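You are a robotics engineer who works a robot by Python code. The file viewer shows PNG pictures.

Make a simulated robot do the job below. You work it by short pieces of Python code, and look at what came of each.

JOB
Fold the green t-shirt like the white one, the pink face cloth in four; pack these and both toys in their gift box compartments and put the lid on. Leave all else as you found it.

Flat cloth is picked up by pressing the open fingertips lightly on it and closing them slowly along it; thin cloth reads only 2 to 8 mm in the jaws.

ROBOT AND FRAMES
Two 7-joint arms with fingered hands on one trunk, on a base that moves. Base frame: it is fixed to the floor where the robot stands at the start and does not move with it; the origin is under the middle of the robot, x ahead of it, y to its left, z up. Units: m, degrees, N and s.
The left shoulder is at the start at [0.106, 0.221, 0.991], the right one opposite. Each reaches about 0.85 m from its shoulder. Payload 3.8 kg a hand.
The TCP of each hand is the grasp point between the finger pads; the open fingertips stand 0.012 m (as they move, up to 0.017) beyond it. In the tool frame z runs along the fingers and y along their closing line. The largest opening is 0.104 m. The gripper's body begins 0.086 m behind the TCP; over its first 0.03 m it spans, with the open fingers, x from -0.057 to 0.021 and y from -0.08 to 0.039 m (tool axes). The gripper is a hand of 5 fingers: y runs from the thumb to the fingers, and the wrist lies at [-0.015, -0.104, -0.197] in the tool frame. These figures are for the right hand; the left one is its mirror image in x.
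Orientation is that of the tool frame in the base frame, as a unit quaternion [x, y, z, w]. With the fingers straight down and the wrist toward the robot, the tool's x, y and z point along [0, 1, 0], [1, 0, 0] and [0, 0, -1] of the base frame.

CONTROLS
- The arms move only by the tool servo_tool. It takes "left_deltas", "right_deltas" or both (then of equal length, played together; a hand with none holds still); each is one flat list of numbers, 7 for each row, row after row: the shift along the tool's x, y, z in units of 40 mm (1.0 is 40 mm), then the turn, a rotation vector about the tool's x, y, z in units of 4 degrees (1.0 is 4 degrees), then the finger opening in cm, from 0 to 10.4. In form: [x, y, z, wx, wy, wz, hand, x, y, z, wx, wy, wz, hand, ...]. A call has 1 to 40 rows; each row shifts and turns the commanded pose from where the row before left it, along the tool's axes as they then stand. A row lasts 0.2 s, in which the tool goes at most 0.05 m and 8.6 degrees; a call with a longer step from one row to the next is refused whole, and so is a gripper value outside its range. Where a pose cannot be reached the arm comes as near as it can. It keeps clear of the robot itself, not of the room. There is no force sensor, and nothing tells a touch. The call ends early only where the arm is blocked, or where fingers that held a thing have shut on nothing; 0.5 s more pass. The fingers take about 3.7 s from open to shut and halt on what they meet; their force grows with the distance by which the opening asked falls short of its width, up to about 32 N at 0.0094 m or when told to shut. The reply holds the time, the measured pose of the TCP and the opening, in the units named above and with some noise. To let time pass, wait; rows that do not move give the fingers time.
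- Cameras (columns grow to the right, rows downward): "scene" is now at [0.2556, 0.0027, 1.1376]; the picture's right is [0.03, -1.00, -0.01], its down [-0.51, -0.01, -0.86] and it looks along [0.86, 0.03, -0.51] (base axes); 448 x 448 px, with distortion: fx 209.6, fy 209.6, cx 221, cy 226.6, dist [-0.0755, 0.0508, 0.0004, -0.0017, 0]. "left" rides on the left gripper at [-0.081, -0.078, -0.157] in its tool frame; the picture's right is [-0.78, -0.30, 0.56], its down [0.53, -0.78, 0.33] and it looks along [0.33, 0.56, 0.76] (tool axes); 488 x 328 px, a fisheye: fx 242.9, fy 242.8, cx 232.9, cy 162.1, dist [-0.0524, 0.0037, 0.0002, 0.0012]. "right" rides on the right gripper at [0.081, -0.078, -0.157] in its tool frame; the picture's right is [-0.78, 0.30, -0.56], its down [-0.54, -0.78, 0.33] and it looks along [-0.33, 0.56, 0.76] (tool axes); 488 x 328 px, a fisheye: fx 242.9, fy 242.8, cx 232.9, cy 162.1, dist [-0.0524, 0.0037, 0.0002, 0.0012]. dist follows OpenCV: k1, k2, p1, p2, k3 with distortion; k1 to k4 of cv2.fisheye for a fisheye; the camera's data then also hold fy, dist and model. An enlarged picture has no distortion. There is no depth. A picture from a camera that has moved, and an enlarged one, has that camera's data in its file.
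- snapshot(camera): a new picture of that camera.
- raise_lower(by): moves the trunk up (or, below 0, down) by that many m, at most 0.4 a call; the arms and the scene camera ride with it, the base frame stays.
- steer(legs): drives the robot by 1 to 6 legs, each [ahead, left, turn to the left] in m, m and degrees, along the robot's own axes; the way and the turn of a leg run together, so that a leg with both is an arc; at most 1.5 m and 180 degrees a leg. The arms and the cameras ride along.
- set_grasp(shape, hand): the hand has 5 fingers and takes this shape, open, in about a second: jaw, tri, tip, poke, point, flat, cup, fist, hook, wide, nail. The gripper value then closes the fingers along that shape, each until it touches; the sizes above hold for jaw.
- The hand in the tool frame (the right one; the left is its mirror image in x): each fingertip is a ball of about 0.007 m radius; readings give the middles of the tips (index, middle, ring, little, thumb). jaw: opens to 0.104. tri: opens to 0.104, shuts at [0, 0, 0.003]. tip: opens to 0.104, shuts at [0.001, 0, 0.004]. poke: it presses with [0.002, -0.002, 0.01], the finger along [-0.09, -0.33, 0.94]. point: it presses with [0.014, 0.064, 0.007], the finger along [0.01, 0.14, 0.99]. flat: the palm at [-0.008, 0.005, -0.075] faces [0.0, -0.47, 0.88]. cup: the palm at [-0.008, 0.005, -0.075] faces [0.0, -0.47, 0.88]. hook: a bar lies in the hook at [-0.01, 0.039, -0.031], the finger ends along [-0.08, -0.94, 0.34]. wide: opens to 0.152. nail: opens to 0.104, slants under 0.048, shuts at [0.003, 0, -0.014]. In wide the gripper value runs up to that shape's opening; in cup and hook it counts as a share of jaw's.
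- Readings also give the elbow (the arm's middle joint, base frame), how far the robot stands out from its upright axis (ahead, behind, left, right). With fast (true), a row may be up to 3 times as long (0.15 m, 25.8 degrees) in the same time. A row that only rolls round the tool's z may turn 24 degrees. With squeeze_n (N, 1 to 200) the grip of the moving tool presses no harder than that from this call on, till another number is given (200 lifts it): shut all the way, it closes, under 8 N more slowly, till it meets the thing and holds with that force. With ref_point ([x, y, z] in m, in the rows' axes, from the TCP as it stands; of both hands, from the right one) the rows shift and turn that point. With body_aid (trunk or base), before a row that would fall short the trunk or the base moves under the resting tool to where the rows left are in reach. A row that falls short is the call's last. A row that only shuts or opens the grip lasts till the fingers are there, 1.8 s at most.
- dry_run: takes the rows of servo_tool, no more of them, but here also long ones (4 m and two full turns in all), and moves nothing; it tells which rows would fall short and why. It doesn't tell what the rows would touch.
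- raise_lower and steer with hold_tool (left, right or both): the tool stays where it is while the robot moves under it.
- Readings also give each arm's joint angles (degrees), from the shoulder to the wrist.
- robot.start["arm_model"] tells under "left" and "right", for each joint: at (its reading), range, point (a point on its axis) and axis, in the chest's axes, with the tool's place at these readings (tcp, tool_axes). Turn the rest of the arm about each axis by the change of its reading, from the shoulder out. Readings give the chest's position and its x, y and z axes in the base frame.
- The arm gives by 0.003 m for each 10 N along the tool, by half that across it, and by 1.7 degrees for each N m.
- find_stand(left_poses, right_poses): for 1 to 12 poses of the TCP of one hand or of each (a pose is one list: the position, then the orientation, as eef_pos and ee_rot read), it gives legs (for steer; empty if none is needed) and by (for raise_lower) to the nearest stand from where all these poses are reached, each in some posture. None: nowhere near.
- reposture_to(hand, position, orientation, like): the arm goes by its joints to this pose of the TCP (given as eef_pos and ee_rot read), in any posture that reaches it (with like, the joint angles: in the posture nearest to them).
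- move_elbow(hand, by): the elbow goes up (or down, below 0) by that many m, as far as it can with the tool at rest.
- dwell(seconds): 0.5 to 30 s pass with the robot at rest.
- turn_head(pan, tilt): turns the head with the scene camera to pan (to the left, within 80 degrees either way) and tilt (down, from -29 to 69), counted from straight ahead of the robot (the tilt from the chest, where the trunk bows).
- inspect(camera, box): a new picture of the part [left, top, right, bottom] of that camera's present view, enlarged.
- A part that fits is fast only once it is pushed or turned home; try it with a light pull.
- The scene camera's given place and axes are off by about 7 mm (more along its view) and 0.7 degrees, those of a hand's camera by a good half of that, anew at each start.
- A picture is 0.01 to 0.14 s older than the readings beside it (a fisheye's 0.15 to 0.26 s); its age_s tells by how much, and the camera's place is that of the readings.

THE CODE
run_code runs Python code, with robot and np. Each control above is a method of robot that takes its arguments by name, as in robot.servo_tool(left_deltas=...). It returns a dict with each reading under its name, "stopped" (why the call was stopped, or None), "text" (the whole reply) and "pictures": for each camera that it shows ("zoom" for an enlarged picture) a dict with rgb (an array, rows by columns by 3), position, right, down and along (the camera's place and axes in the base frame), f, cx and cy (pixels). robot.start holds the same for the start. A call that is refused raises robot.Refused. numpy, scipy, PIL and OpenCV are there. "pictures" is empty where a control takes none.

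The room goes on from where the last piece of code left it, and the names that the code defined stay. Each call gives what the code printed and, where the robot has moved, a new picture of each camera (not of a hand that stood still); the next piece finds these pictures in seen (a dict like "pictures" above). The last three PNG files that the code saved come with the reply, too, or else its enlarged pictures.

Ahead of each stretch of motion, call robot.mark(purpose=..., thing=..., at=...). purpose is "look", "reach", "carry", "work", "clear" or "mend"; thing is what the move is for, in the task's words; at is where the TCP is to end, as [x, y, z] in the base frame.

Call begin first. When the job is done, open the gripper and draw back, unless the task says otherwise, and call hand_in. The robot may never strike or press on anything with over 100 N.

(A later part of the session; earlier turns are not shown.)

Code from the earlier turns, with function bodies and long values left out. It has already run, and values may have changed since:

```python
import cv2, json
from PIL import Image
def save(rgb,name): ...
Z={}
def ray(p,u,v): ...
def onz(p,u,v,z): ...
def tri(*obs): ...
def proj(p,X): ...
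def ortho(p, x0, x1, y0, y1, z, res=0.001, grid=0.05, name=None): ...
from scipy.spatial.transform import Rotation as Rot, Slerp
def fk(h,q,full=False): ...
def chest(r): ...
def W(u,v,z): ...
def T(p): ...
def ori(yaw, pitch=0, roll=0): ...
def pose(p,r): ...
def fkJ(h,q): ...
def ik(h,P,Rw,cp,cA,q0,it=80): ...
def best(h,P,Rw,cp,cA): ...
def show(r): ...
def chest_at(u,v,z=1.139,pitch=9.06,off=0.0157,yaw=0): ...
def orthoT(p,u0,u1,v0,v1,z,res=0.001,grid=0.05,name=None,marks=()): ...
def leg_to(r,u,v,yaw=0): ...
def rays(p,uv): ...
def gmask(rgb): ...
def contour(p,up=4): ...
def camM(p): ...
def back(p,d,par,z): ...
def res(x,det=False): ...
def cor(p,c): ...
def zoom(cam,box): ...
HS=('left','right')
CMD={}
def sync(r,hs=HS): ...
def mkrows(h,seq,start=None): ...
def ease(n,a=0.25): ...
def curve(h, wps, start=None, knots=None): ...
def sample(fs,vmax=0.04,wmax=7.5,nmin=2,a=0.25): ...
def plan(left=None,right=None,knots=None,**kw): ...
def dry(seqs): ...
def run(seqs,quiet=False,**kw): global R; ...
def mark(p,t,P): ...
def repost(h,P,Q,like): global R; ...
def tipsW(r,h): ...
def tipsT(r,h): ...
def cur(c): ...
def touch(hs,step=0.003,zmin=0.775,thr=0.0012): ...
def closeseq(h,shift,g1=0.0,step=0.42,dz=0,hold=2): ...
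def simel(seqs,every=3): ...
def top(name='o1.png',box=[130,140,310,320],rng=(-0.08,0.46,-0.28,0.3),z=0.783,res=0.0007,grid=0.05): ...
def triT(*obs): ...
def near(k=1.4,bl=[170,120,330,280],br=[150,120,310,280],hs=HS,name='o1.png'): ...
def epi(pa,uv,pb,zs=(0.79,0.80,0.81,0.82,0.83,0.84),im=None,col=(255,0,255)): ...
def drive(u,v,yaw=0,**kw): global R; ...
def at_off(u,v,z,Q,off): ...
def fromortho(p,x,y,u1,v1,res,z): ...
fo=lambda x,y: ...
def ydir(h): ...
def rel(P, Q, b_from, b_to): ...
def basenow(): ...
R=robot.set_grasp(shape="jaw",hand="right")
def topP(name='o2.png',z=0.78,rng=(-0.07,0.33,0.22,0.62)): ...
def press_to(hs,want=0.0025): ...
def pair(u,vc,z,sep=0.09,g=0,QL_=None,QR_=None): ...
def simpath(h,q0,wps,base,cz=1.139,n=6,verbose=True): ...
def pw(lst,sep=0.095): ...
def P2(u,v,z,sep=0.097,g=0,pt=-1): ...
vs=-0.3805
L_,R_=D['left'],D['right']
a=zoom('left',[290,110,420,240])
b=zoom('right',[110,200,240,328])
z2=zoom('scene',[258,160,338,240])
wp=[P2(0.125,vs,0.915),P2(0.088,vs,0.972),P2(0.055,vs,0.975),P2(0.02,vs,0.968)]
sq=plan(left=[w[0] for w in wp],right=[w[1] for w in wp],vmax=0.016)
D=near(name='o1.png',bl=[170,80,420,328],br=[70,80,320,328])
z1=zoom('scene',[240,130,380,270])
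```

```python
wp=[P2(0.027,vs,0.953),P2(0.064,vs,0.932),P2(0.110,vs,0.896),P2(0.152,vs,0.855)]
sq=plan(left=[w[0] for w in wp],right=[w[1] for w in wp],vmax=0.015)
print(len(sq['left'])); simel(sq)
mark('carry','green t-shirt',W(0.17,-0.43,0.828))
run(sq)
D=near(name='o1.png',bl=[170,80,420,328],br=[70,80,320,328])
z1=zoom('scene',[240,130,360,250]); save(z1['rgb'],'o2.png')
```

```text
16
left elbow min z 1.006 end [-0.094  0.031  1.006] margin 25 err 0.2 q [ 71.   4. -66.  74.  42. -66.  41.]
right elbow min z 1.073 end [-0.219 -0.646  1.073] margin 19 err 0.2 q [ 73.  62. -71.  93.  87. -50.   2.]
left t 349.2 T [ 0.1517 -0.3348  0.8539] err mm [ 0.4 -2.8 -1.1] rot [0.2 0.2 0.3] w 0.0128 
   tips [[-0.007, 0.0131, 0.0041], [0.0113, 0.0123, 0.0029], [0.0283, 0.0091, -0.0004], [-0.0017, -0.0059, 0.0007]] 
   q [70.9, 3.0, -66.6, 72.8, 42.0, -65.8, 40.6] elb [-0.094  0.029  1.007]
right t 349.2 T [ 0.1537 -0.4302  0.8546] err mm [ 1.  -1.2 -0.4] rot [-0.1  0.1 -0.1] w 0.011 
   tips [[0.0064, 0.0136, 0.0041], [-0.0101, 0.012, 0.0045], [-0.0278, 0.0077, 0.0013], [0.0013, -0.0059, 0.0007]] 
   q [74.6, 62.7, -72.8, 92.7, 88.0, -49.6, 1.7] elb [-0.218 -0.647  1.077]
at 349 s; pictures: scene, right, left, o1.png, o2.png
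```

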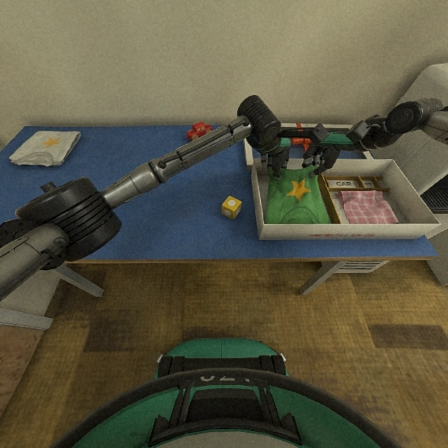

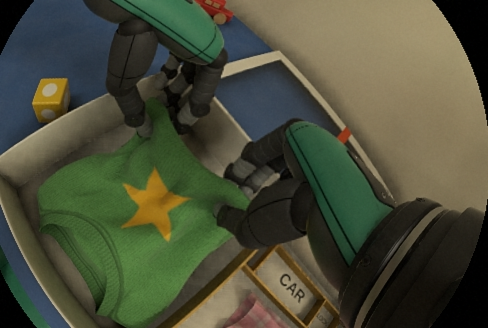

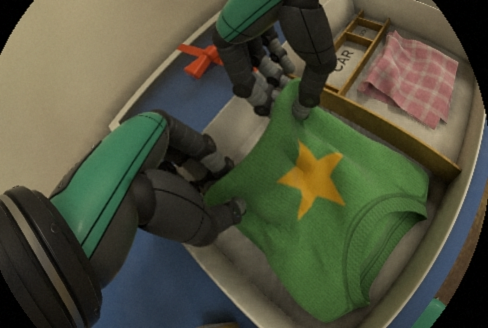

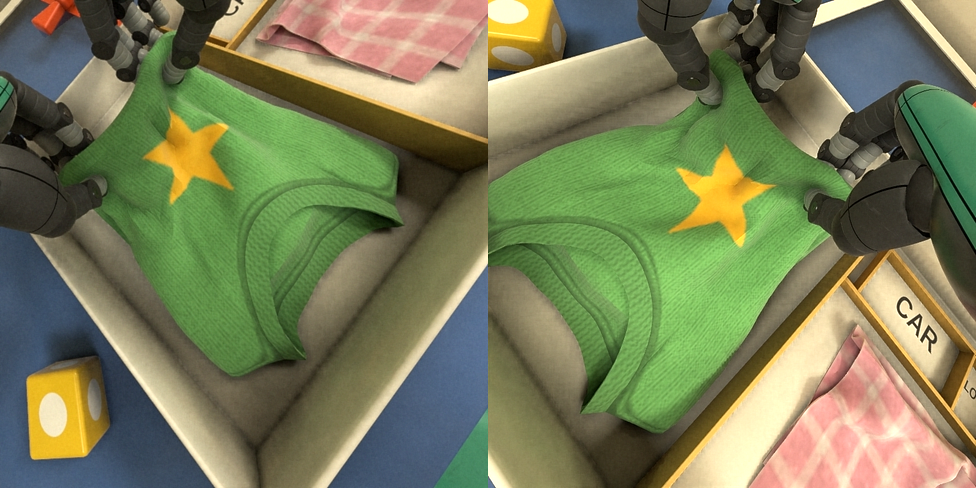

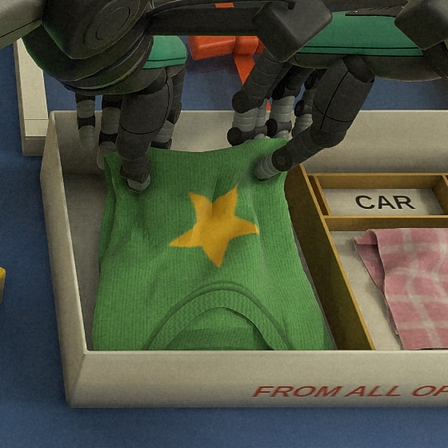

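```python
L_,R_=D['left'],D['right']
print('collar tip R',triT((L_,403,224),(R_,94,413)),'shoulder R',triT((L_,397,158),(R_,150,431)))
print('star',triT((L_,234,189),(R_,180,233)),triT((L_,172,203),(R_,188,168)))
print('far wall top', np.round(T(onz(L_,93,57,0.846)),3), np.round(T(onz(L_,60,100,0.846)),3), np.round(T(onz(R_,800-488,52,0.846)),3), np.round(T(onz(R_,850-488,112,0.846)),3))
for h in HS: print(np.round(tipsT(R,h),3))
a=zoom('right',[110,50,250,190]); b=zoom('right',[90,220,200,328]); c=zoom('left',[280,220,390,328])
save(np.clip(a['rgb']*1.7,0,255).astype(np.uint8),'o1.png'); save(np.clip(np.hstack([c['rgb'],b['rgb']])*1.8,0,255).astype(np.uint8),'o2.png')
```

```text
collar tip R (array([ 0.0023, -0.4364,  0.7833]), [0.0021, 0.0021]) shoulder R (array([ 0.024 , -0.4579,  0.8152]), [0.0047, 0.0047])
star (array([ 0.0805, -0.3898,  0.8258]), [0.0022, 0.0022]) (array([ 0.105 , -0.359 ,  0.8265]), [0.0018, 0.0018])
far wall top [ 0.231 -0.417  0.846] [ 0.228 -0.369  0.846] [ 0.229 -0.333  0.846] [ 0.228 -0.398  0.846]
[[ 0.16  -0.347  0.851]
 [ 0.167 -0.331  0.849]
 [ 0.172 -0.314  0.849]
 [ 0.181 -0.3    0.858]
 [ 0.146 -0.334  0.854]]
[[ 0.163 -0.418  0.851]
 [ 0.168 -0.433  0.848]
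 [ 0.172 -0.451  0.848]
 [ 0.182 -0.466  0.859]
 [ 0.148 -0.432  0.854]]
at 349 s; pictures: o1.png, o2.png
```

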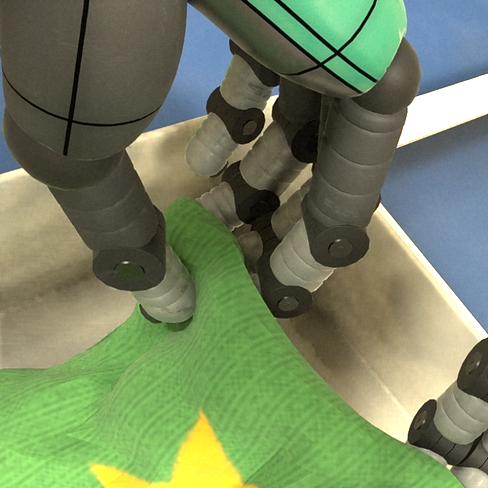

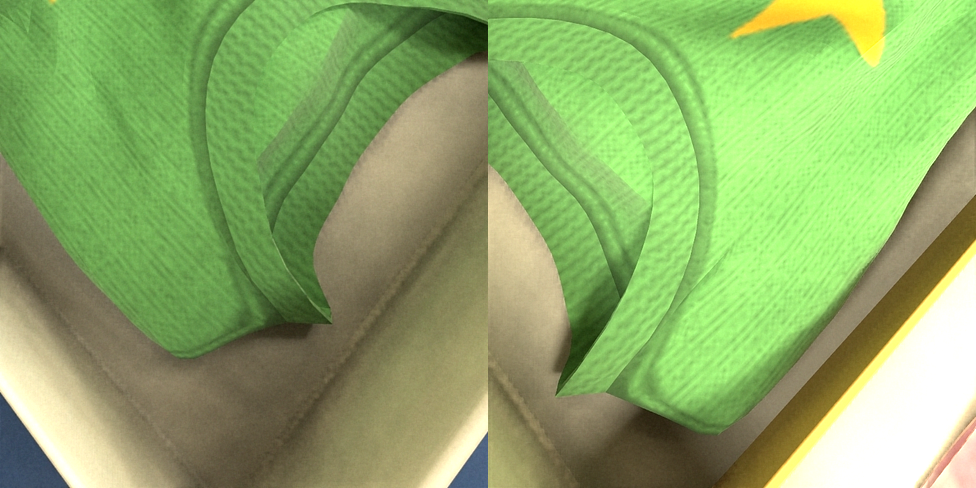

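```python
wp=[P2(0.168,vs,0.841,0.097,0,0),P2(0.172,vs,0.826,0.097,0,2)]
sq=plan(left=[w[0] for w in wp],right=[w[1] for w in wp],vmax=0.01)
run(sq,quiet=True)
print([np.round(T(R[h+'_eef_pos']),4) for h in HS])
wp=[P2(0.169,vs,0.827,0.099,2.0,2),P2(0.164,vs,0.833,0.101,3.6,2),P2(0.160,vs,0.872,0.101,4.2,0)]
sq=plan(left=[w[0] for w in wp],right=[w[1] for w in wp],knots=[0,0.3,0.6,1],vmax=0.014,nmin=11)
print(len(sq['left']),[round(x[2],1) for x in sq['left']])
mark('clear','green t-shirt',wp[-1][1][0])
run(sq)
D=near(name='o1.png',bl=[170,80,420,328],br=[70,80,320,328])
z1=zoom('scene',[240,130,360,250]); save(z1['rgb'],'o2.png')
```

```text
[array([ 0.1712, -0.3346,  0.8253]), array([ 0.1744, -0.4305,  0.8255])]
11 [0.2, 0.6, 1.4, 2.1, 2.8, 3.4, 3.7, 3.9, 4.1, 4.2, 4.2]
left t 353.4 T [ 0.1597 -0.3327  0.8705] err mm [ 0.4 -2.7 -1.5] rot [-0.2  0.1  0.2] w 0.041 
   tips [[-0.0063, 0.0266, 0.0041], [0.0109, 0.0275, 0.0042], [0.0284, 0.028, 0.0008], [-0.0006, -0.0282, 0.0026]] 
   q [71.5, 3.1, -64.9, 73.1, 41.7, -66.2, 39.7] elb [-0.092  0.03   1.011]
right t 353.4 T [ 0.1622 -0.433   0.8711] err mm [ 1.5 -2.  -0.9] rot [-0.3  0.2 -0.1] w 0.0403 
   tips [[0.006, 0.0271, 0.0048], [-0.011, 0.0284, 0.0038], [-0.0282, 0.0278, -0.0004], [-0.0006, -0.0282, 0.0036]] 
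   q [76.2, 62.4, -72.3, 91.5, 89.6, -50.3, 0.4] elb [-0.217 -0.646  1.081]
at 353 s; pictures: scene, right, left, o1.png, o2.png
```

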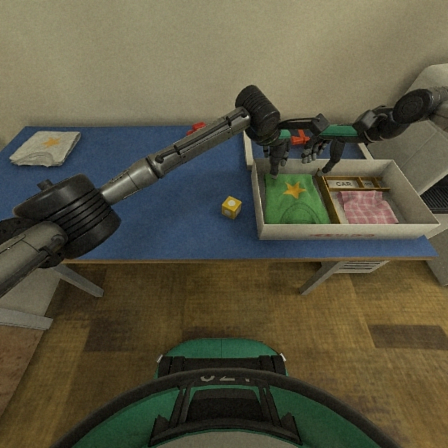

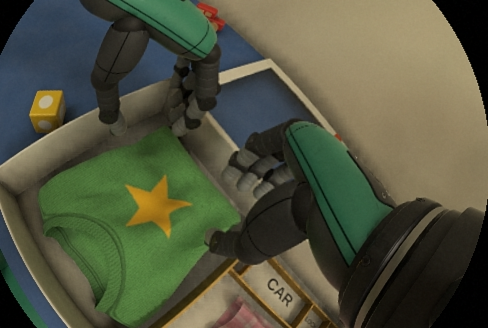

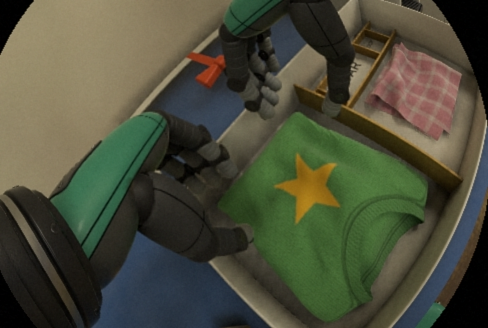

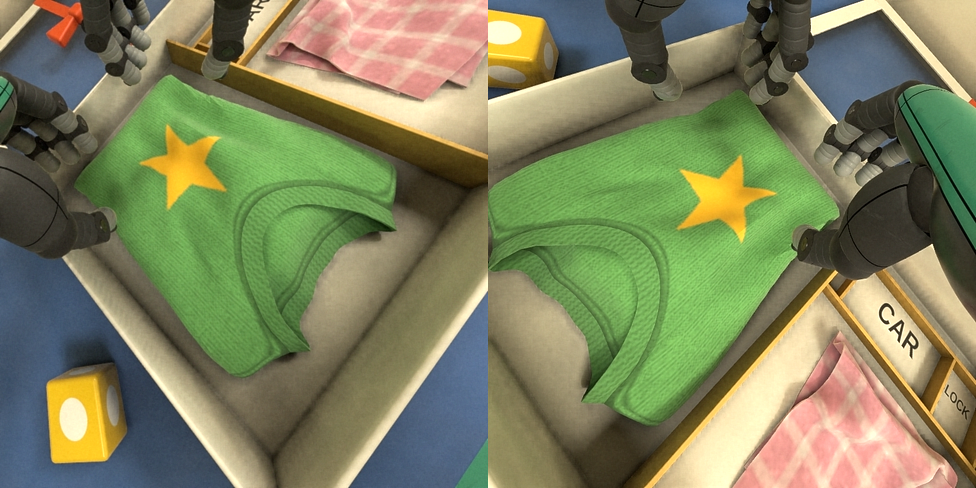

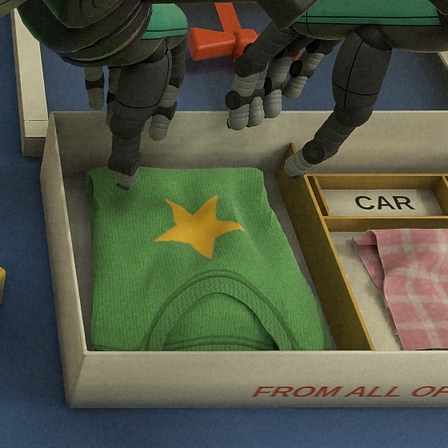

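```python
L_,R_=D['left'],D['right']
for k,(a,b) in {'s1':((139,163),(741,154)),'s2':((166,124),(777,193)),'s3':((220,137),(742,242)),'s4':((227,191),(677,229)),'s5':((167,209),(680,169)),'foldR':((168,74),(838,213)),'foldL':((76,187),(741,91)),'collarR':((394,230),(582,402)),'shoulderR':((393,167),(647,425))}.items():
    print(k,triT((L_,*a),(R_,b[0]-488,b[1])))
orthoT(L_,-0.03,0.25,-0.51,-0.25,0.80,res=0.0005,grid=0.02,name='o1.png')
a=zoom('right',[130,190,270,328]); save(np.clip(a['rgb']*1.8,0,255).astype(np.uint8),'o2.png')
z2=zoom('scene',[258,160,338,240]); save(np.clip(z2['rgb']*1.5,0,255).astype(np.uint8),'o3.png')
```

```text
s1 (array([ 0.1653, -0.3693,  0.8125]), [0.0012, 0.0012])
s2 (array([ 0.1692, -0.412 ,  0.8107]), [0.0015, 0.0015])
s3 (array([ 0.1244, -0.424 ,  0.8137]), [0.0017, 0.0017])
s4 (array([ 0.0966, -0.3899,  0.8171]), [0.0014, 0.0014])
s5 (array([ 0.1231, -0.3535,  0.8097]), [0.0017, 0.0017])
foldR (array([ 0.2041, -0.459 ,  0.8049]), [0.0018, 0.0018])
foldL (array([ 0.21  , -0.3145,  0.797 ]), [0.0, 0.0])
collarR (array([ 0.0113, -0.4346,  0.7847]), [0.0018, 0.0018])
shoulderR (array([ 0.03  , -0.4674,  0.7977]), [0.0027, 0.0027])
at 353 s; pictures: o1.png, o2.png, o3.png
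```

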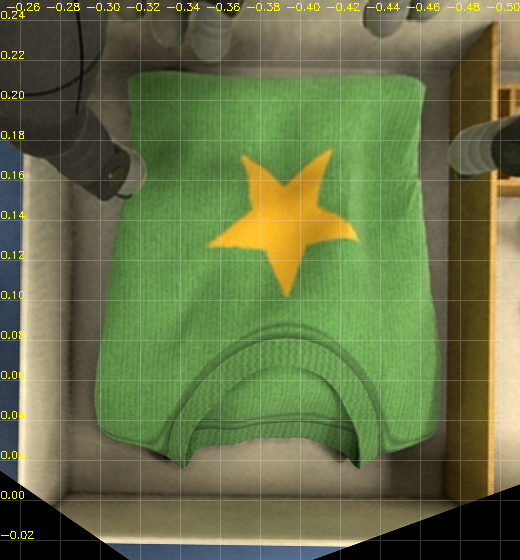

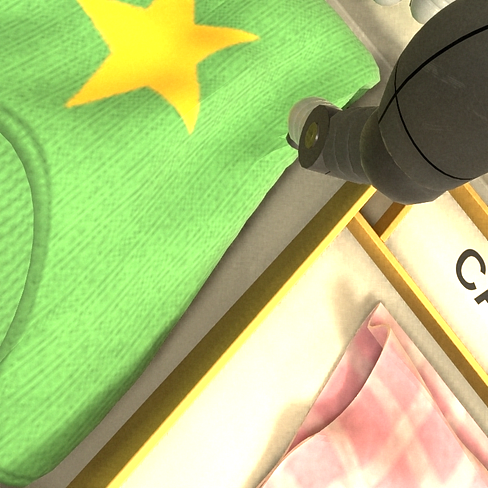

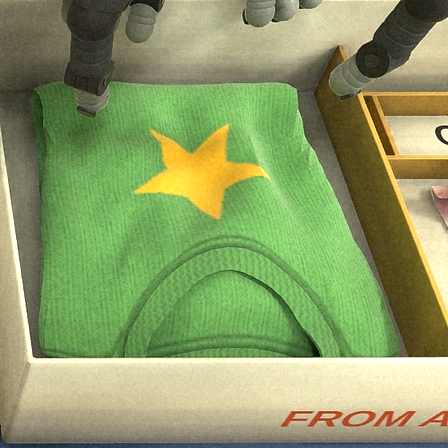

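```python
a,b=Z['blkL9'],Z['blkR9']
print('dot',triT((a,221,228),(b,744-488,235),(Z['blkL8'],195,225),(Z['blkR8'],258,375)))
Z['blkL10']=zoom('left',[180,255,250,328]); Z['blkS10']=zoom('scene',[212,188,252,228])
for z in (0.811,):
    for nm,p,cs in (('L9',a,[(152,163),(273,137),(299,298),(174,322)]),('R9',b,[(671-488,175),(826-488,185),(822-488,299),(659-488,290)]),('L8',Z['blkL8'],[(219,178),(273,236),(173,278),(123,216)]),('R8',Z['blkR8'],[(170,297),(303,253),(340,447)])):
        P=np.array([T(onz(p,x,y,z))[:2] for x,y in cs]); e=np.roll(P,-1,0)-P
        print(nm,np.round(P,4).tolist(),'c',np.round(P.mean(0),4),'len',np.round(np.linalg.norm(e,axis=1),4),'ang',np.round(np.degrees(np.arctan2(e[:,1],e[:,0]))%90,1))
save(np.hstack([Z['car5']['rgb'],Z['carS7']['rgb']]),'o1.png')
save(np.hstack([Z['blkL10']['rgb'][:448,:448],Z['blkS10']['rgb']]),'o2.png')
Z['carR10']=zoom('right',[185,0,245,50]); save(np.clip(Z['carR10']['rgb']*1.5,0,255).astype(np.uint8),'o3.png')
```

```text
dot (array([ 0.0861, -0.2113,  0.8189]), [0.0001, 0.0003, 0.0008, 0.0011])
L9 [[0.1155, -0.204], [0.0926, -0.2367], [0.0601, -0.2134], [0.082, -0.1812]] c [ 0.0875 -0.2088] len [0.0399 0.04   0.0389 0.0406] ang [54.9 54.3 55.7 55.8]
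R9 [[0.0821, -0.1802], [0.116, -0.2024], [0.0937, -0.2357], [0.0602, -0.2122]] c [ 0.088  -0.2076] len [0.0405 0.0401 0.0409 0.0388] ang [56.8 56.3 55.  55.6]
L8 [[0.0926, -0.2433], [0.0602, -0.2216], [0.0813, -0.1887], [0.1157, -0.2117]] c [ 0.0874 -0.2163] len [0.039  0.039  0.0414 0.0392] ang [56.2 57.3 56.3 53.8]
R8 [[0.0842, -0.1884], [0.1161, -0.2113], [0.0933, -0.2438]] c [ 0.0979 -0.2145] len [0.0393 0.0397 0.0561] ang [54.4 55.   9.4]
at 353 s; pictures: o1.png, o2.png, o3.png
```

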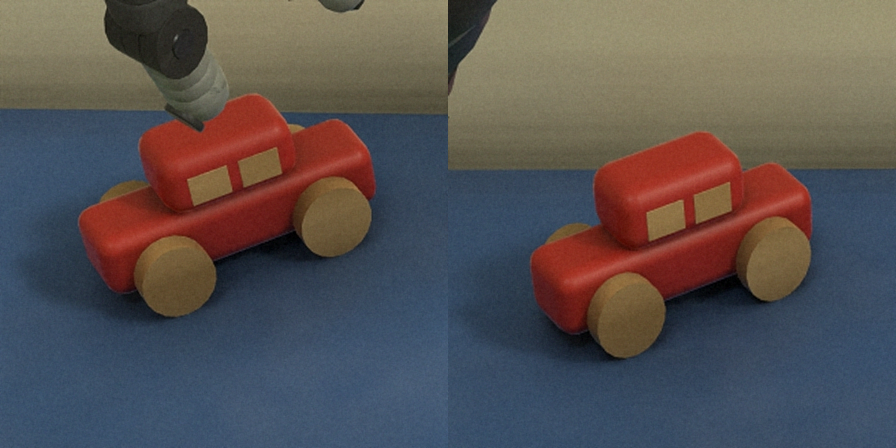

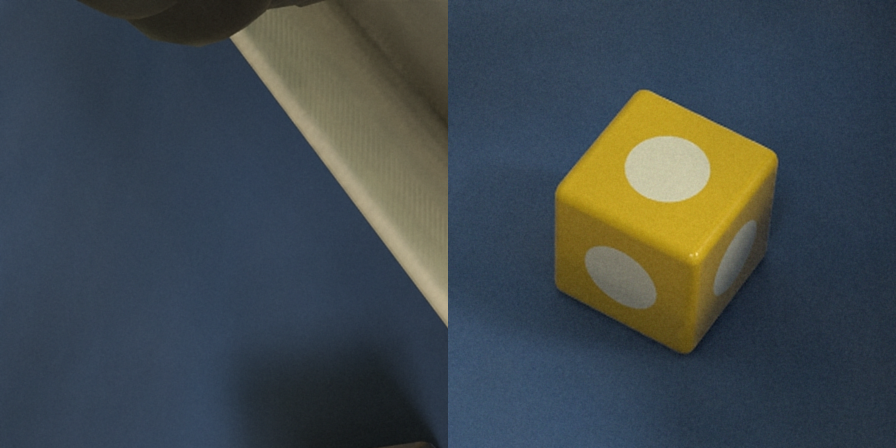

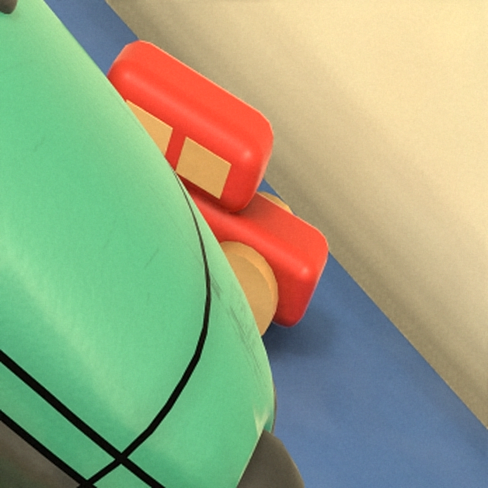

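```python
Z['toyL10']=zoom('left',[320,10,420,110]); Z['toyR10']=zoom('right',[235,238,335,328]); Z['toyS10']=zoom('scene',[320,150,400,230])
ims=[]
for k in ('cL6','toyR9','toyL10','toyS10'):
    orthoT(Z[k],0.135,0.245,-0.71,-0.47,0.796,res=0.00027,grid=0.01,name='t.png')
    ims.append(np.array(Image.open('t.png').convert('RGB')))
save(np.clip(np.vstack(ims[:2])*1.2,0,255).astype(np.uint8),'o1.png'); save(np.clip(np.vstack(ims[2:])*1.3,0,255).astype(np.uint8),'o2.png')
```

```text
at 353 s; pictures: t.png, o1.png, o2.png
```

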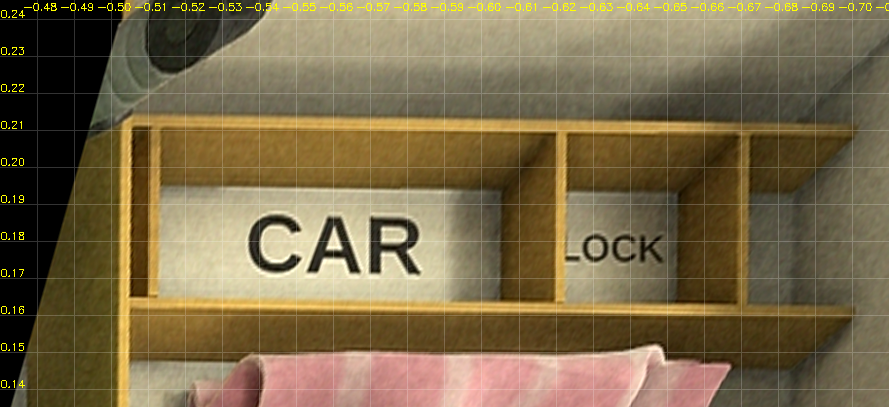

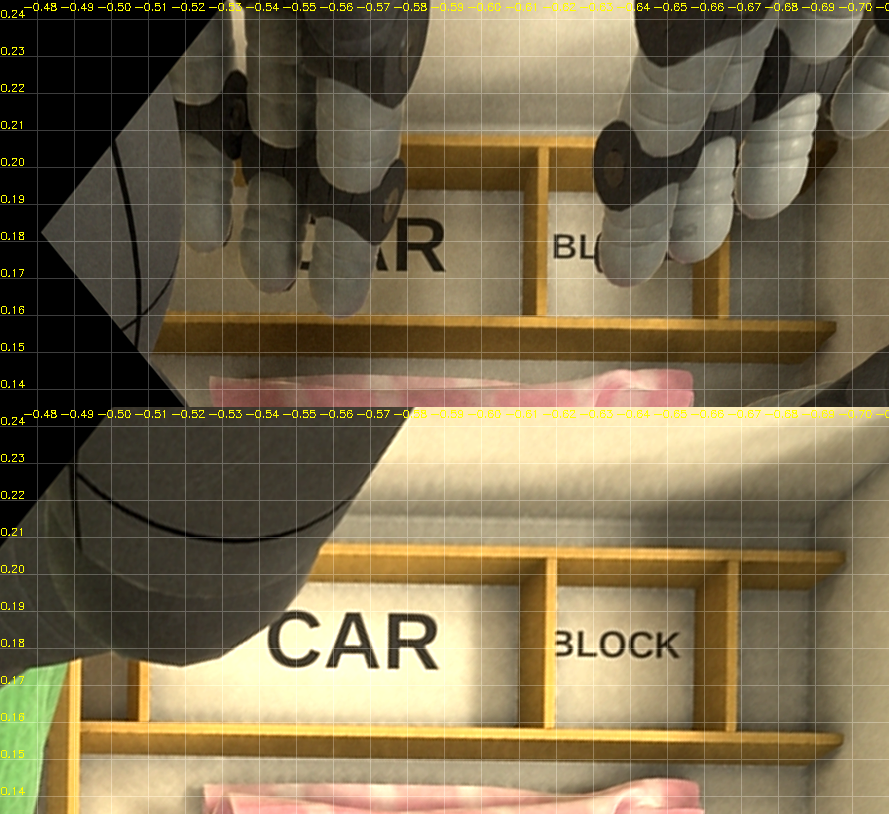

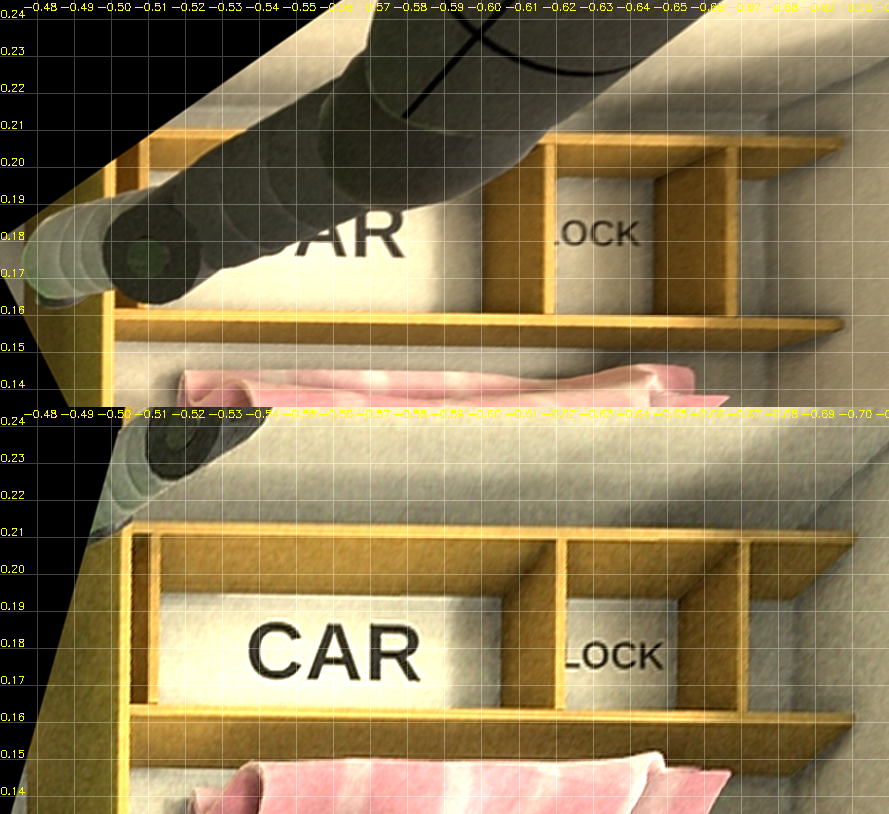

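```python
Z['hL']=zoom('left',[215,0,365,130]); Z['hR']=zoom('right',[80,10,230,150]); Z['hS']=zoom('scene',[255,105,355,185])
for k,n in (('hL','o1.png'),('hR','o2.png'),('hS','o3.png')):
    im=Image.fromarray(np.clip(Z[k]['rgb']*1.7,0,255).astype(np.uint8)); im=im.resize((im.width*2,im.height*2),Image.LANCZOS); im.save(n)
```

```text
at 353 s; pictures: o1.png, o2.png, o3.png
```

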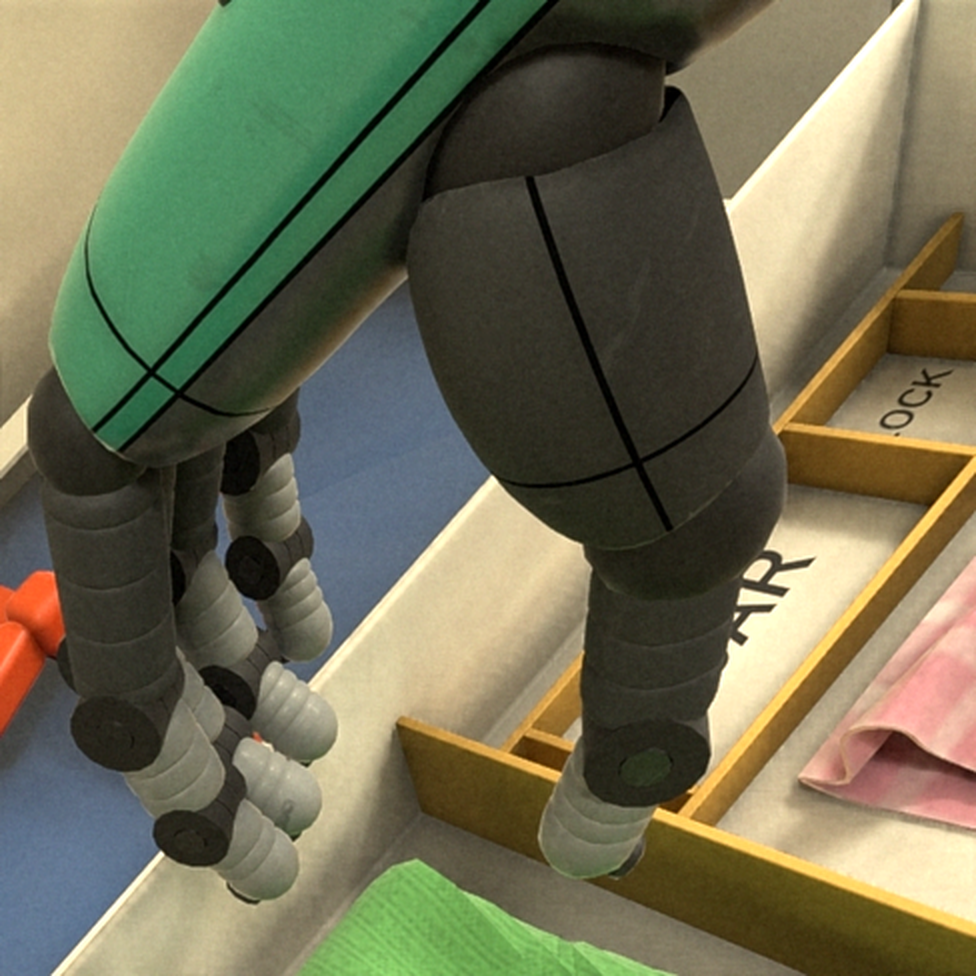

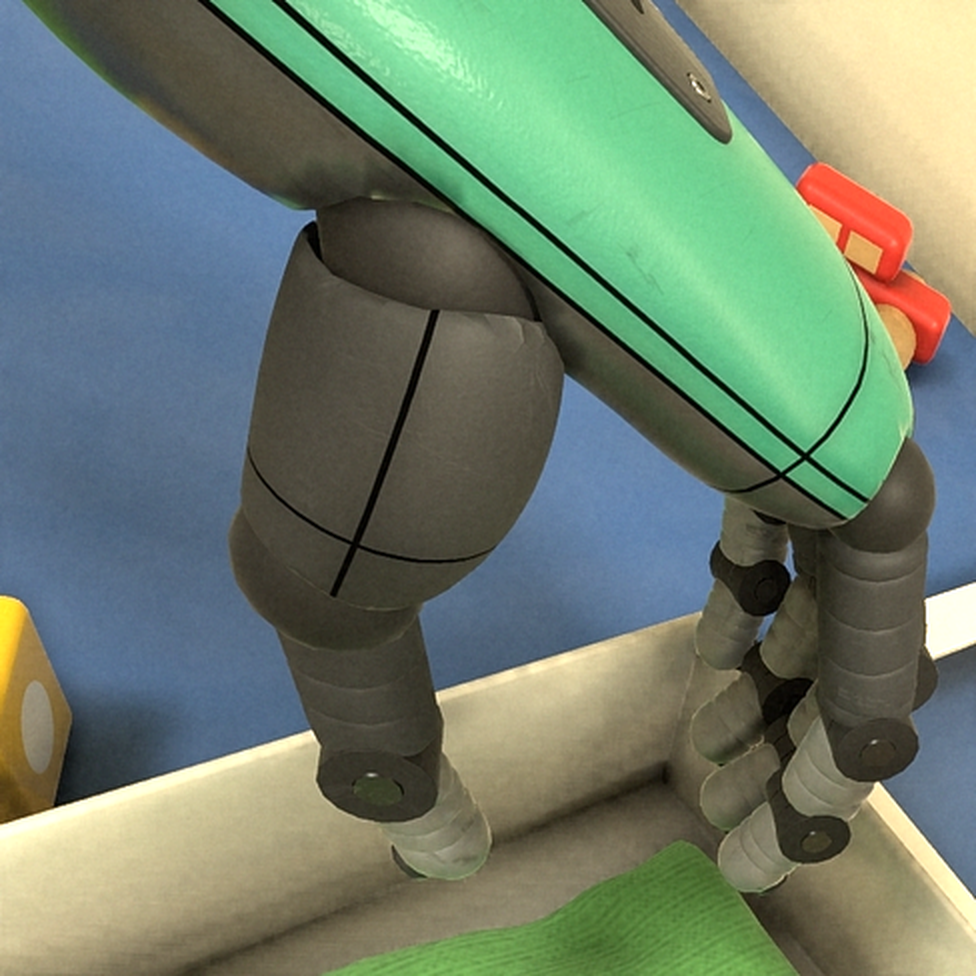

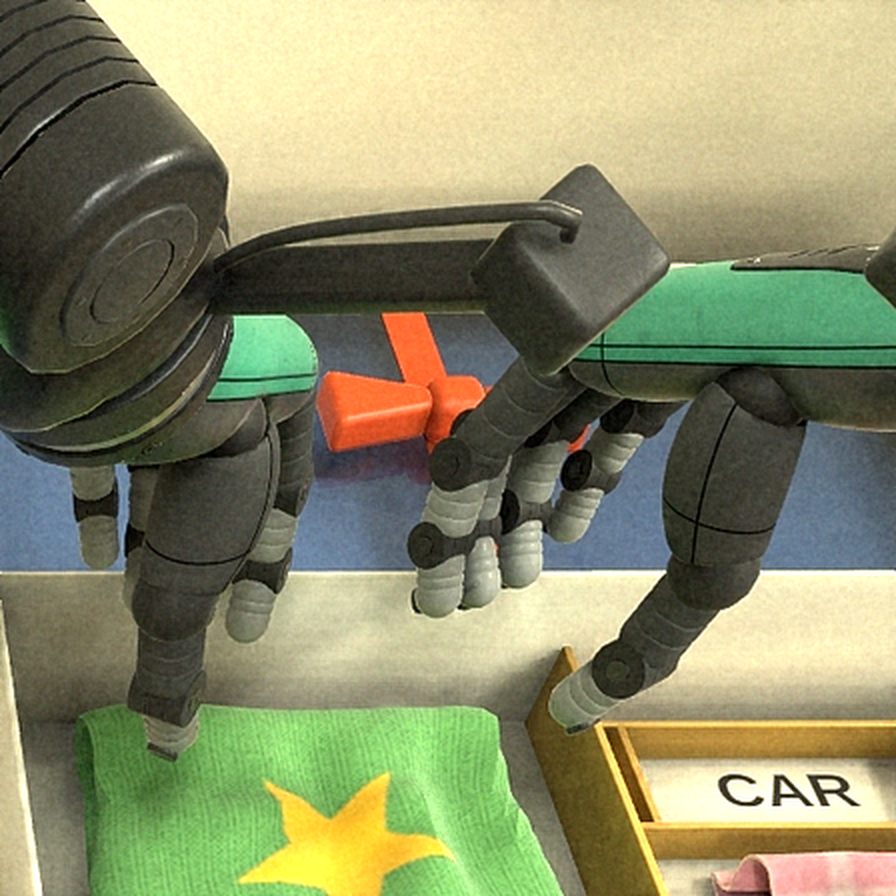

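```python
Pr=np.array(R['right_eef_pos']); Qr=Rot.from_quat(R['right_ee_rot'])
def tool(Tp): return Qr.inv().apply(W(*Tp)-Pr)
for nm,a,b in [('index DIP disc',(190,838),(425,545)),('index PIP disc',(115,735),(450,463)),('index tip',(265,865),(438,592)),('ring DIP',(228,692),(512,510)),('little DIP',(253,567),(577,470)),('little PIP',(240,463),(618,420)),('little tip',(300,630),(570,520)),('thumb IP disc',(645,765),(618,667)),('thumb tip',(585,840),(578,703)),('thumb cross',(638,465),(698,523)),('thumb MCP ball',(690,520),(715,568)),('index MCP',(90,440),(540,385))]:
    p,e=triT((Z['hL'],a[0]/2,a[1]/2),(Z['hS'],b[0]/2,b[1]/2)); print(nm,np.round(tool(p),4),e)
print(R['right_fingertips'] if False else np.round([Qr.inv().apply(np.array(t)-Pr) for t in R['right_fingertips']],4))
```

```text
index DIP disc [ 0.0212  0.0347 -0.0198] [0.0005, 0.0005]
index PIP disc [ 0.0309  0.034  -0.049 ] [0.0004, 0.0004]
index tip [ 0.0156  0.0261 -0.008 ] [0.0004, 0.0004]
ring DIP [-0.0104  0.0354 -0.0263] [0.0017, 0.0017]
little DIP [-0.0365  0.0377 -0.034 ] [0.0013, 0.0013]
little PIP [-0.0504  0.042  -0.0461] [0.001, 0.001]
little tip [-0.0353  0.0307 -0.0212] [0.0018, 0.0018]
thumb IP disc [ 0.01   -0.0338 -0.0232] [0.0013, 0.0013]
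thumb tip [ 0.0011 -0.0246 -0.0013] [0.002, 0.002]
thumb cross [ 0.0157 -0.033  -0.0694] [0.0014, 0.0014]
thumb MCP ball [ 0.0032 -0.0375 -0.0559] [0.0023, 0.0023]
index MCP [ 0.1133 -0.0306 -0.1222] [0.0032, 0.0032]
[[ 0.762  -0.3538  1.0151]
 [ 0.7722 -0.3672  1.0179]
 [ 0.7804 -0.3819  1.0236]
 [ 0.7879 -0.3928  1.0361]
 [ 0.7202 -0.3899  1.0087]]
at 353 s; pictures: none, as the robot has not moved
```

```python
c5,c7,cr,l6=Z['car5'],Z['carS7'],Z['carR10'],Z['L6']
F={'front wheel':[(c5,178,281),(c7,628-448,321),(l6,268,113)],'rear wheel':[(c5,335,222),(c7,776-448,263),(l6,315,99)],
   'w2 tl':[(c5,237,161),(c7,693-448,195),(cr,186,136)],'w2 tr':[(c5,277,147),(c7,729-448,182),(cr,231,164)],'w2 br':[(c5,280,171),(c7,731-448,208),(cr,222,200)],'w2 bl':[(c5,241,186),(c7,696-448,222),(cr,177,171)],'w1 tr':[(c5,227,166),(c7,683-448,199),(cr,173,127)]}
for k,o in F.items(): print(k,triT(*o))
for nm,p,a,b in (('c5',c5,(178,281),(335,222)),('c7',c7,(180,321),(328,263))):
    A=T(onz(p,*a,0.7925));B=T(onz(p,*b,0.7925)); d=A-B; print(nm,A.round(4),B.round(4),np.linalg.norm(d).round(4),np.degrees(np.arctan2(d[1],d[0])).round(1))
print('table back',T(onz(c5,20,108,0.779)),T(onz(c7,20,168,0.779)),T(onz(cr,400,330,0.779)))
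save(Z['lid5']['rgb'],'o1.png')
Z['lid10']=zoom('scene',[235,100,385,180]); save(Z['lid10']['rgb'],'o2.png')
Z['bowL10']=zoom('left',[180,42,240,102]); save(np.clip(Z['bowL10']['rgb']*1.3,0,255).astype(np.uint8),'o3.png')
```

```text
front wheel (array([ 0.4161, -0.0966,  0.7909]), [0.0003, 0.0007, 0.0007])
rear wheel (array([ 0.446 , -0.1456,  0.7916]), [0.0003, 0.0001, 0.0002])
w2 tl (array([ 0.435 , -0.1199,  0.8226]), [0.0009, 0.0003, 0.0012])
w2 tr (array([ 0.4426, -0.1317,  0.8224]), [0.0011, 0.0004, 0.0012])
w2 br (array([ 0.4443, -0.1312,  0.8121]), [0.0009, 0.0006, 0.0014])
w2 bl (array([ 0.4355, -0.1198,  0.8128]), [0.0008, 0.0005, 0.0012])
w1 tr (array([ 0.4322, -0.1169,  0.8229]), [0.0008, 0.0004, 0.001])
c5 [ 0.4141 -0.0975  0.7925] [ 0.4452 -0.1461  0.7925] 0.0577 122.6
c7 [ 0.4126 -0.0968  0.7925] [ 0.4447 -0.1455  0.7925] 0.0584 123.3
table back [ 0.5258 -0.0186  0.779 ] [ 0.5254 -0.0318  0.779 ] [ 0.5213 -0.1563  0.779 ]
at 353 s; pictures: o1.png, o2.png, o3.png
```

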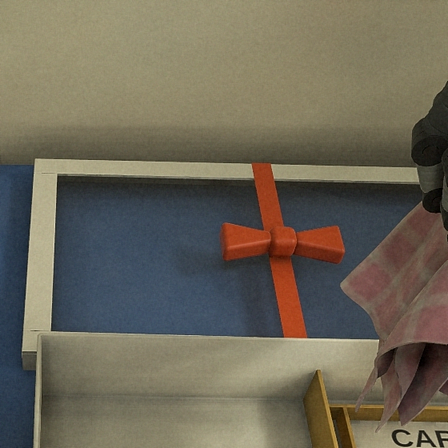

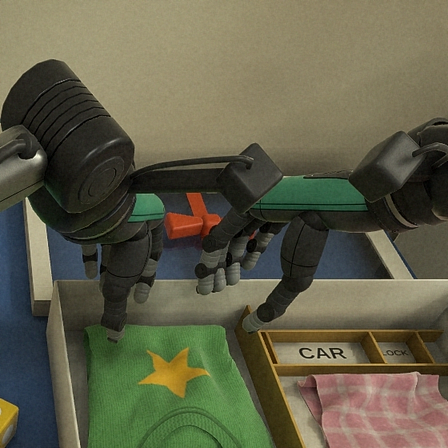

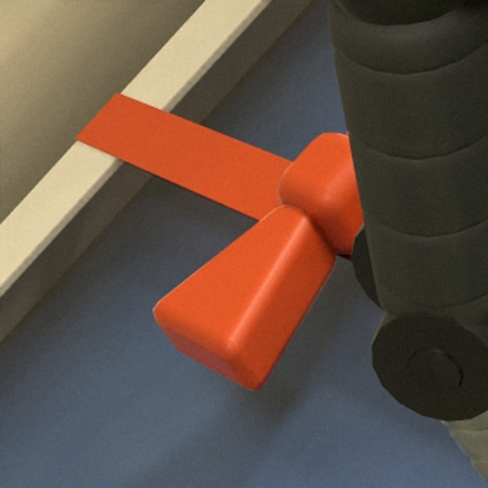

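```python
b0=basenow(); print(b0)
def simall(b1,rb=-30,rc=32,pb=-8):
    print('stand',b1)
    QB=ori(55.5,pb,rb); QB2=ori(89.1,pb,rb); QC=ori(-57.5,0,rc); QC2=ori(-90.9,0,rc)
    d=np.array(b1[:2])-np.array(b0[:2])
    q=simpath('right',R['right_joint angles'],[CMD['right'][:2],(W(0.086,-0.211,0.88),QB),(W(0.086,-0.211,0.812),QB),(W(0.182-d[0],-0.642-d[1],0.90),QB2)],b0)
    q=simpath('right',q,[(W(0.182,-0.642,0.90),QB2),(W(0.182,-0.642,0.815),QB2),(W(0.25,-0.66,0.92),ori(45,0,0)),(W(0.385,-0.485,0.82),ori(0,5,0)),(W(0.11,-0.488,0.87),ori(0,5,0))],b1)
    q=simpath('left',R['left_joint angles'],[CMD['left'][:2],(W(0.40-d[0],-0.11-d[1],0.92),QC)],b0)
    q=simpath('left',q,[(W(0.448,-0.11,0.822),QC),(W(0.3,-0.35,0.92),QC2),(W(0.183,-0.564,0.825),QC2),(W(0.385,-0.485,0.82),ori(0,5,0)),(W(0.11,-0.488,0.87),ori(0,5,0))],b1)
simall((-0.28,-0.38,0))
```

```text
(np.float64(-0.41447503173486266), np.float64(-0.1734063091942867), -0.6999999999999993)
stand (-0.28, -0.38, 0)
   right [ 0.161 -0.431  0.872] q [ 76  63 -72  92  89 -51   1] rest [np.float64(0.024), np.float64(51.719), array([-0.22, -0.64,  1.08])]
   right [ 0.086 -0.211  0.88 ] q [ 86  36 -87 116  42 -73  18] rest [np.float64(0.033), np.float64(27.6), array([-0.12, -0.54,  1.08])]
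   right [ 0.086 -0.211  0.812] q [ 80  35 -92 112  33 -67  20] rest [np.float64(0.0), np.float64(31.583), array([-0.12, -0.54,  1.05])]
   right [ 0.048 -0.435  0.9  ] q [ 93  86 -91 124  98 -46 -70] rest [np.float64(0.009), np.float64(20.33), array([-0.32, -0.69,  1.13])]
   right [ 0.182 -0.642  0.9  ] q [ 93  87 -91 124  98 -46 -70] rest [np.float64(0.06), np.float64(19.81), array([-0.18, -0.89,  1.13])]
   right [ 0.182 -0.642  0.815] q [ 85  84 -98 120  92 -34 -72] rest [np.float64(0.001), np.float64(24.373), array([-0.17, -0.89,  1.11])]
   right [ 0.25 -0.66  0.92] q [ 97  74 -90 102 101 -53 -21] rest [np.float64(0.003), np.float64(41.837), array([-0.12, -0.87,  1.13])]
   right [ 0.385 -0.485  0.82 ] q [ 89  31 -96  80  44 -54  67] rest [np.float64(0.1), np.float64(50.765), array([ 0.04, -0.73,  1.08])]
   right [ 0.11  -0.488  0.87 ] q [ 88  56 -98 144  31 -86  93] rest [np.float64(2.691), np.float64(0.0), array([-0.04, -0.83,  1.09])]
   left [ 0.159 -0.33   0.872] q [ 72   3 -65  73  42 -67  40] rest [np.float64(0.021), np.float64(25.916), array([-0.09,  0.03,  1.01])]
   left [0.266 0.097 0.92 ] q [ 73  53 -60  85  69 -50 -39] rest [np.float64(0.006), np.float64(59.206), array([-0.17,  0.26,  1.06])]
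   left [ 0.448 -0.11   0.822] q [ 70  39 -62  62  72 -40 -53] rest [np.float64(0.095), np.float64(59.544), array([-0.  ,  0.  ,  1.03])]
   left [ 0.3  -0.35  0.92] q [ 74  39 -65 100  73 -54 -47] rest [np.float64(0.018), np.float64(44.064), array([0.  , 0.  , 1.04])]
   left [ 0.183 -0.564  0.825] q [ 65  10 -79  97  34 -55 -14] rest [np.float64(0.018), np.float64(32.804), array([ 0.02, -0.14,  0.97])]
   left [ 0.385 -0.485  0.82 ] q [ 67 -13 -52  47   5 -67  51] rest [np.float64(0.011), np.float64(9.912), array([ 0.02, -0.25,  1.  ])]
   left [ 0.11  -0.488  0.87 ] q [  43    0  -67  114   -8 -111   64] rest [np.float64(0.022), np.float64(3.743), array([-0.05, -0.19,  0.9 ])]
at 353 s; pictures: none, as the robot has not moved
```

```python
QB=ori(55.5,-7,-30); QB2=ori(89.1,-7,-30); QC=ori(-57.5,0,32); QC2=ori(-90.9,0,32)
sq=plan(left=[(W(0.175,-0.25,0.905),ori(-32,0,0),4.6),(W(0.265,0.097,0.92),QC,7)],
        right=[(W(0.14,-0.38,0.895),ori(32,-2,2),4.6),(W(0.086,-0.211,0.872),QB,7)],knots=[0,0.27,1],vmax=0.04)
print(len(sq['left'])); dry(sq); simel(sq)
dmin=min(np.linalg.norm(a[0]-b[0]) for a,b in zip(sq['left'],sq['right'])); print(dmin,[round(float(np.linalg.norm(a[0]-b[0])),3) for a,b in zip(sq['left'],sq['right'])])
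```

```text
18
dry 18 every row is in reach
left fingertips at the last pose, as now bent (base frame): [[0.86, -0.039, 0.913], [0.872, -0.03, 0.922], [0.882, -0.023, 0.934], [0.887, -0.02, 0.952], [0.828, 0.006, 0.917]]
right fingertips at the last pose, as now bent (base frame): [[0.717, -0.32, 0.862], [0.732, -0.324, 0.87], [0.744, -0.329, 0.882], [0.752, -0.328, 0.9], [0.697, -0.371, 0.872]]
left elbow min z 1.012 end [-0.172  0.258  1.061] margin 27 err 0.2 q [ 73.  53. -59.  84.  69. -50. -40.]
right elbow min z 1.073 end [-0.119 -0.547  1.073] margin 28 err 0.1 q [ 85.  36. -88. 116.  40. -72.  19.]
0.10175302522561783 [0.102, 0.104, 0.108, 0.115, 0.125, 0.138, 0.152, 0.169, 0.187, 0.206, 0.228, 0.251, 0.276, 0.302, 0.326, 0.345, 0.355, 0.359]
at 353 s; pictures: scene
```

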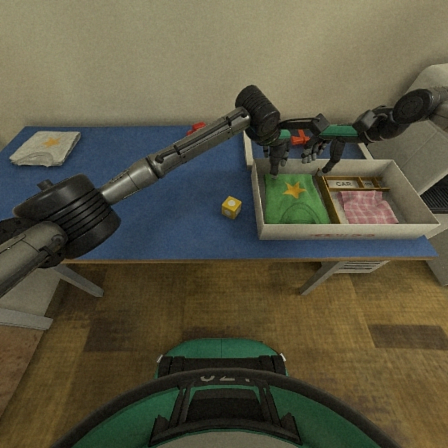

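```python
mark('reach','yellow block',W(0.086,-0.211,0.812))
run(sq)
R=robot.set_grasp(shape='tri',hand='right'); CMD['right'][2]=10.4
Pr=np.array(R['right_eef_pos']); Qr=Rot.from_quat(R['right_ee_rot'])
print(R['text'][:1500])
print(np.round([Qr.inv().apply(np.array(t)-Pr) for t in R['right_fingertips']],4))
```

```text
left t 357.5 T [0.2661 0.0947 0.92  ] err mm [ 1.1 -2.3  0. ] rot [-0.   0.1  0.2] w 0.0693 
   tips [[-0.006, 0.0419, 0.0033], [0.0106, 0.0416, 0.0044], [0.0275, 0.0423, 0.0002], [0.0001, -0.043, 0.0025]] 
   q [73.4, 52.7, -60.2, 84.3, 69.2, -50.0, -39.9] elb [-0.17   0.258  1.063]
right t 357.5 T [ 0.087  -0.2126  0.8721] err mm [ 1.  -1.6  0.1] rot [-0.3  0.   0.2] w 0.0698 
   tips [[0.0064, 0.0408, 0.0046], [-0.0114, 0.0414, 0.004], [-0.0268, 0.042, 0.0008], [0.0002, -0.0432, 0.0028]] 
   q [85.5, 36.0, -89.0, 116.2, 39.6, -70.8, 19.2] elb [-0.119 -0.549  1.076]
t: 358.4
left_eef_pos: [0.8452, -0.0161, 0.92]
left_ee_rot: [0.903, 0.328, 0.259, -0.095]
left_gripper_width: 0.0693
left_shape: jaw
left_fingertips: [[-0.006, 0.0419, 0.0033], [0.0106, 0.0416, 0.0044], [0.0275, 0.0423, 0.0002], [0.0416, 0.0396, -0.0119], [0.0001, -0.043, 0.0025]]
left_joint angles: [73.4, 52.7, -60.2, 84.3, 69.2, -50.0, -39.8]
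left_elbow: [0.3911, 0.088, 1.0629]
right_eef_pos: [0.7084, -0.3441, 0.8718]
right_ee_rot: [0.21, 0.941, -0.114, 0.238]
right_gripper_width: 0.0947
right_shape: tri
right_fingertips: [[0.0088, 0.0579, 0.0027], [-0.0075, 0.0578, 0.0041], [-0.0251, -0.0066, -0.0518], [-0.0373, -0.0105, -0.0565], [0.0007, -0.0584, 0.0012]]
right_joint angles: [85.4, 36.0, -89.0, 116.2, 39.6, -70.8, 19.2]
right_elbow: [0.5489, -0.705, 1.0759]
trunk travel left (down, up): [-0.213, 0.243]
robot x, y, heading: [0.2061, -0.3717, 6.9]
stands out: [0.74, 0.37, 0.51, 0.42]
chest position: [0.2206, -0.3731, 1.1402]
chest axes: [[0.9808, 0.118, -0.1552], [-0.1194, 0.9928, -0.0001], [0.154, 0.0186, 0.9879]]
head pan, tilt: [0.0, 48.0]
[[1.1269 0.141  0.3413]
 [1.1392 0.1334 0.3336]
 [1.159  0.0749 0.395 ]
 [1.1698 0.0665 0.3954]
 [1.0945 0.0345 0.376 ]]
at 358 s; pictures: scene, right, left
```

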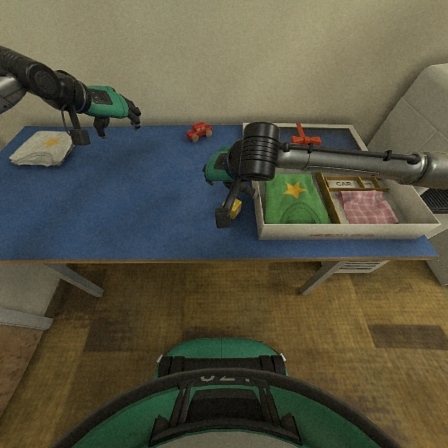

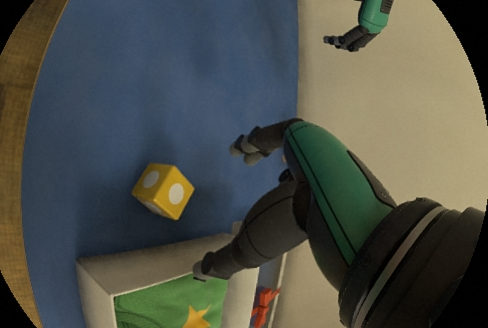

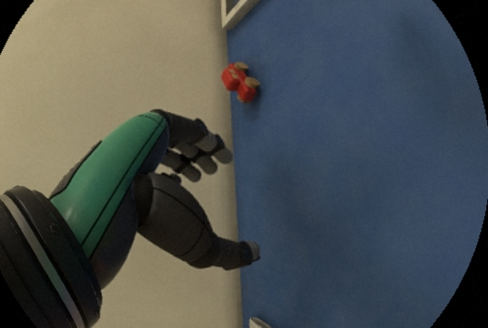

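```python
Z['b11']=zoom('right',[118,146,208,236]); save(np.clip(Z['b11']['rgb']*1.3,0,255).astype(np.uint8),'o1.png')
Z['c11']=zoom('left',[210,52,270,112]); save(np.clip(Z['c11']['rgb']*1.5,0,255).astype(np.uint8),'o2.png')
def cube(c,ang,s=0.04,z0=0.779):
    a=np.radians(ang); e1=np.array([np.cos(a),np.sin(a)]); e2=np.array([-e1[1],e1[0]]); P=[]
    for z in (z0,z0+s):
        for i,j in ((1,1),(1,-1),(-1,-1),(-1,1)):
            q=np.array(c)+s/2*(i*e1+j*e2); P.append(W(q[0],q[1],z))
    return np.array(P)
EDG=[(0,1),(1,2),(2,3),(3,0),(4,5),(5,6),(6,7),(7,4),(0,4),(1,5),(2,6),(3,7)]
def overlay(p,boxes,name=None,k=1.3,sc=2,cols=((255,0,255),(0,255,255),(0,255,0),(255,255,255))):
    im=cv2.resize(np.clip(p['rgb']*k,0,255).astype(np.uint8),None,fx=sc,fy=sc,interpolation=cv2.INTER_CUBIC)
    for bi,P in enumerate(boxes):
        uv=(np.array(proj(p,P)).reshape(-1,2)+0.5)*sc-0.5
        for i,j in (EDG if len(P)==8 else [(i,(i+1)%len(P)) for i in range(len(P))]):
            if np.isfinite(uv[[i,j]]).all(): cv2.line(im,tuple(np.round(uv[i]*16).astype(int)),tuple(np.round(uv[j]*16).astype(int)),cols[bi%len(cols)],1,cv2.LINE_AA,4)
    if name: save(im,name)
    return im
print(np.array(proj(Z['b11'],cube((0.086,-0.211),55.5))).shape)
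overlay(Z['b11'],[cube((0.086,-0.211),55.5)],'o1.png')
```

```text
(8, 2)
at 361 s; pictures: o2.png, o1.png
```

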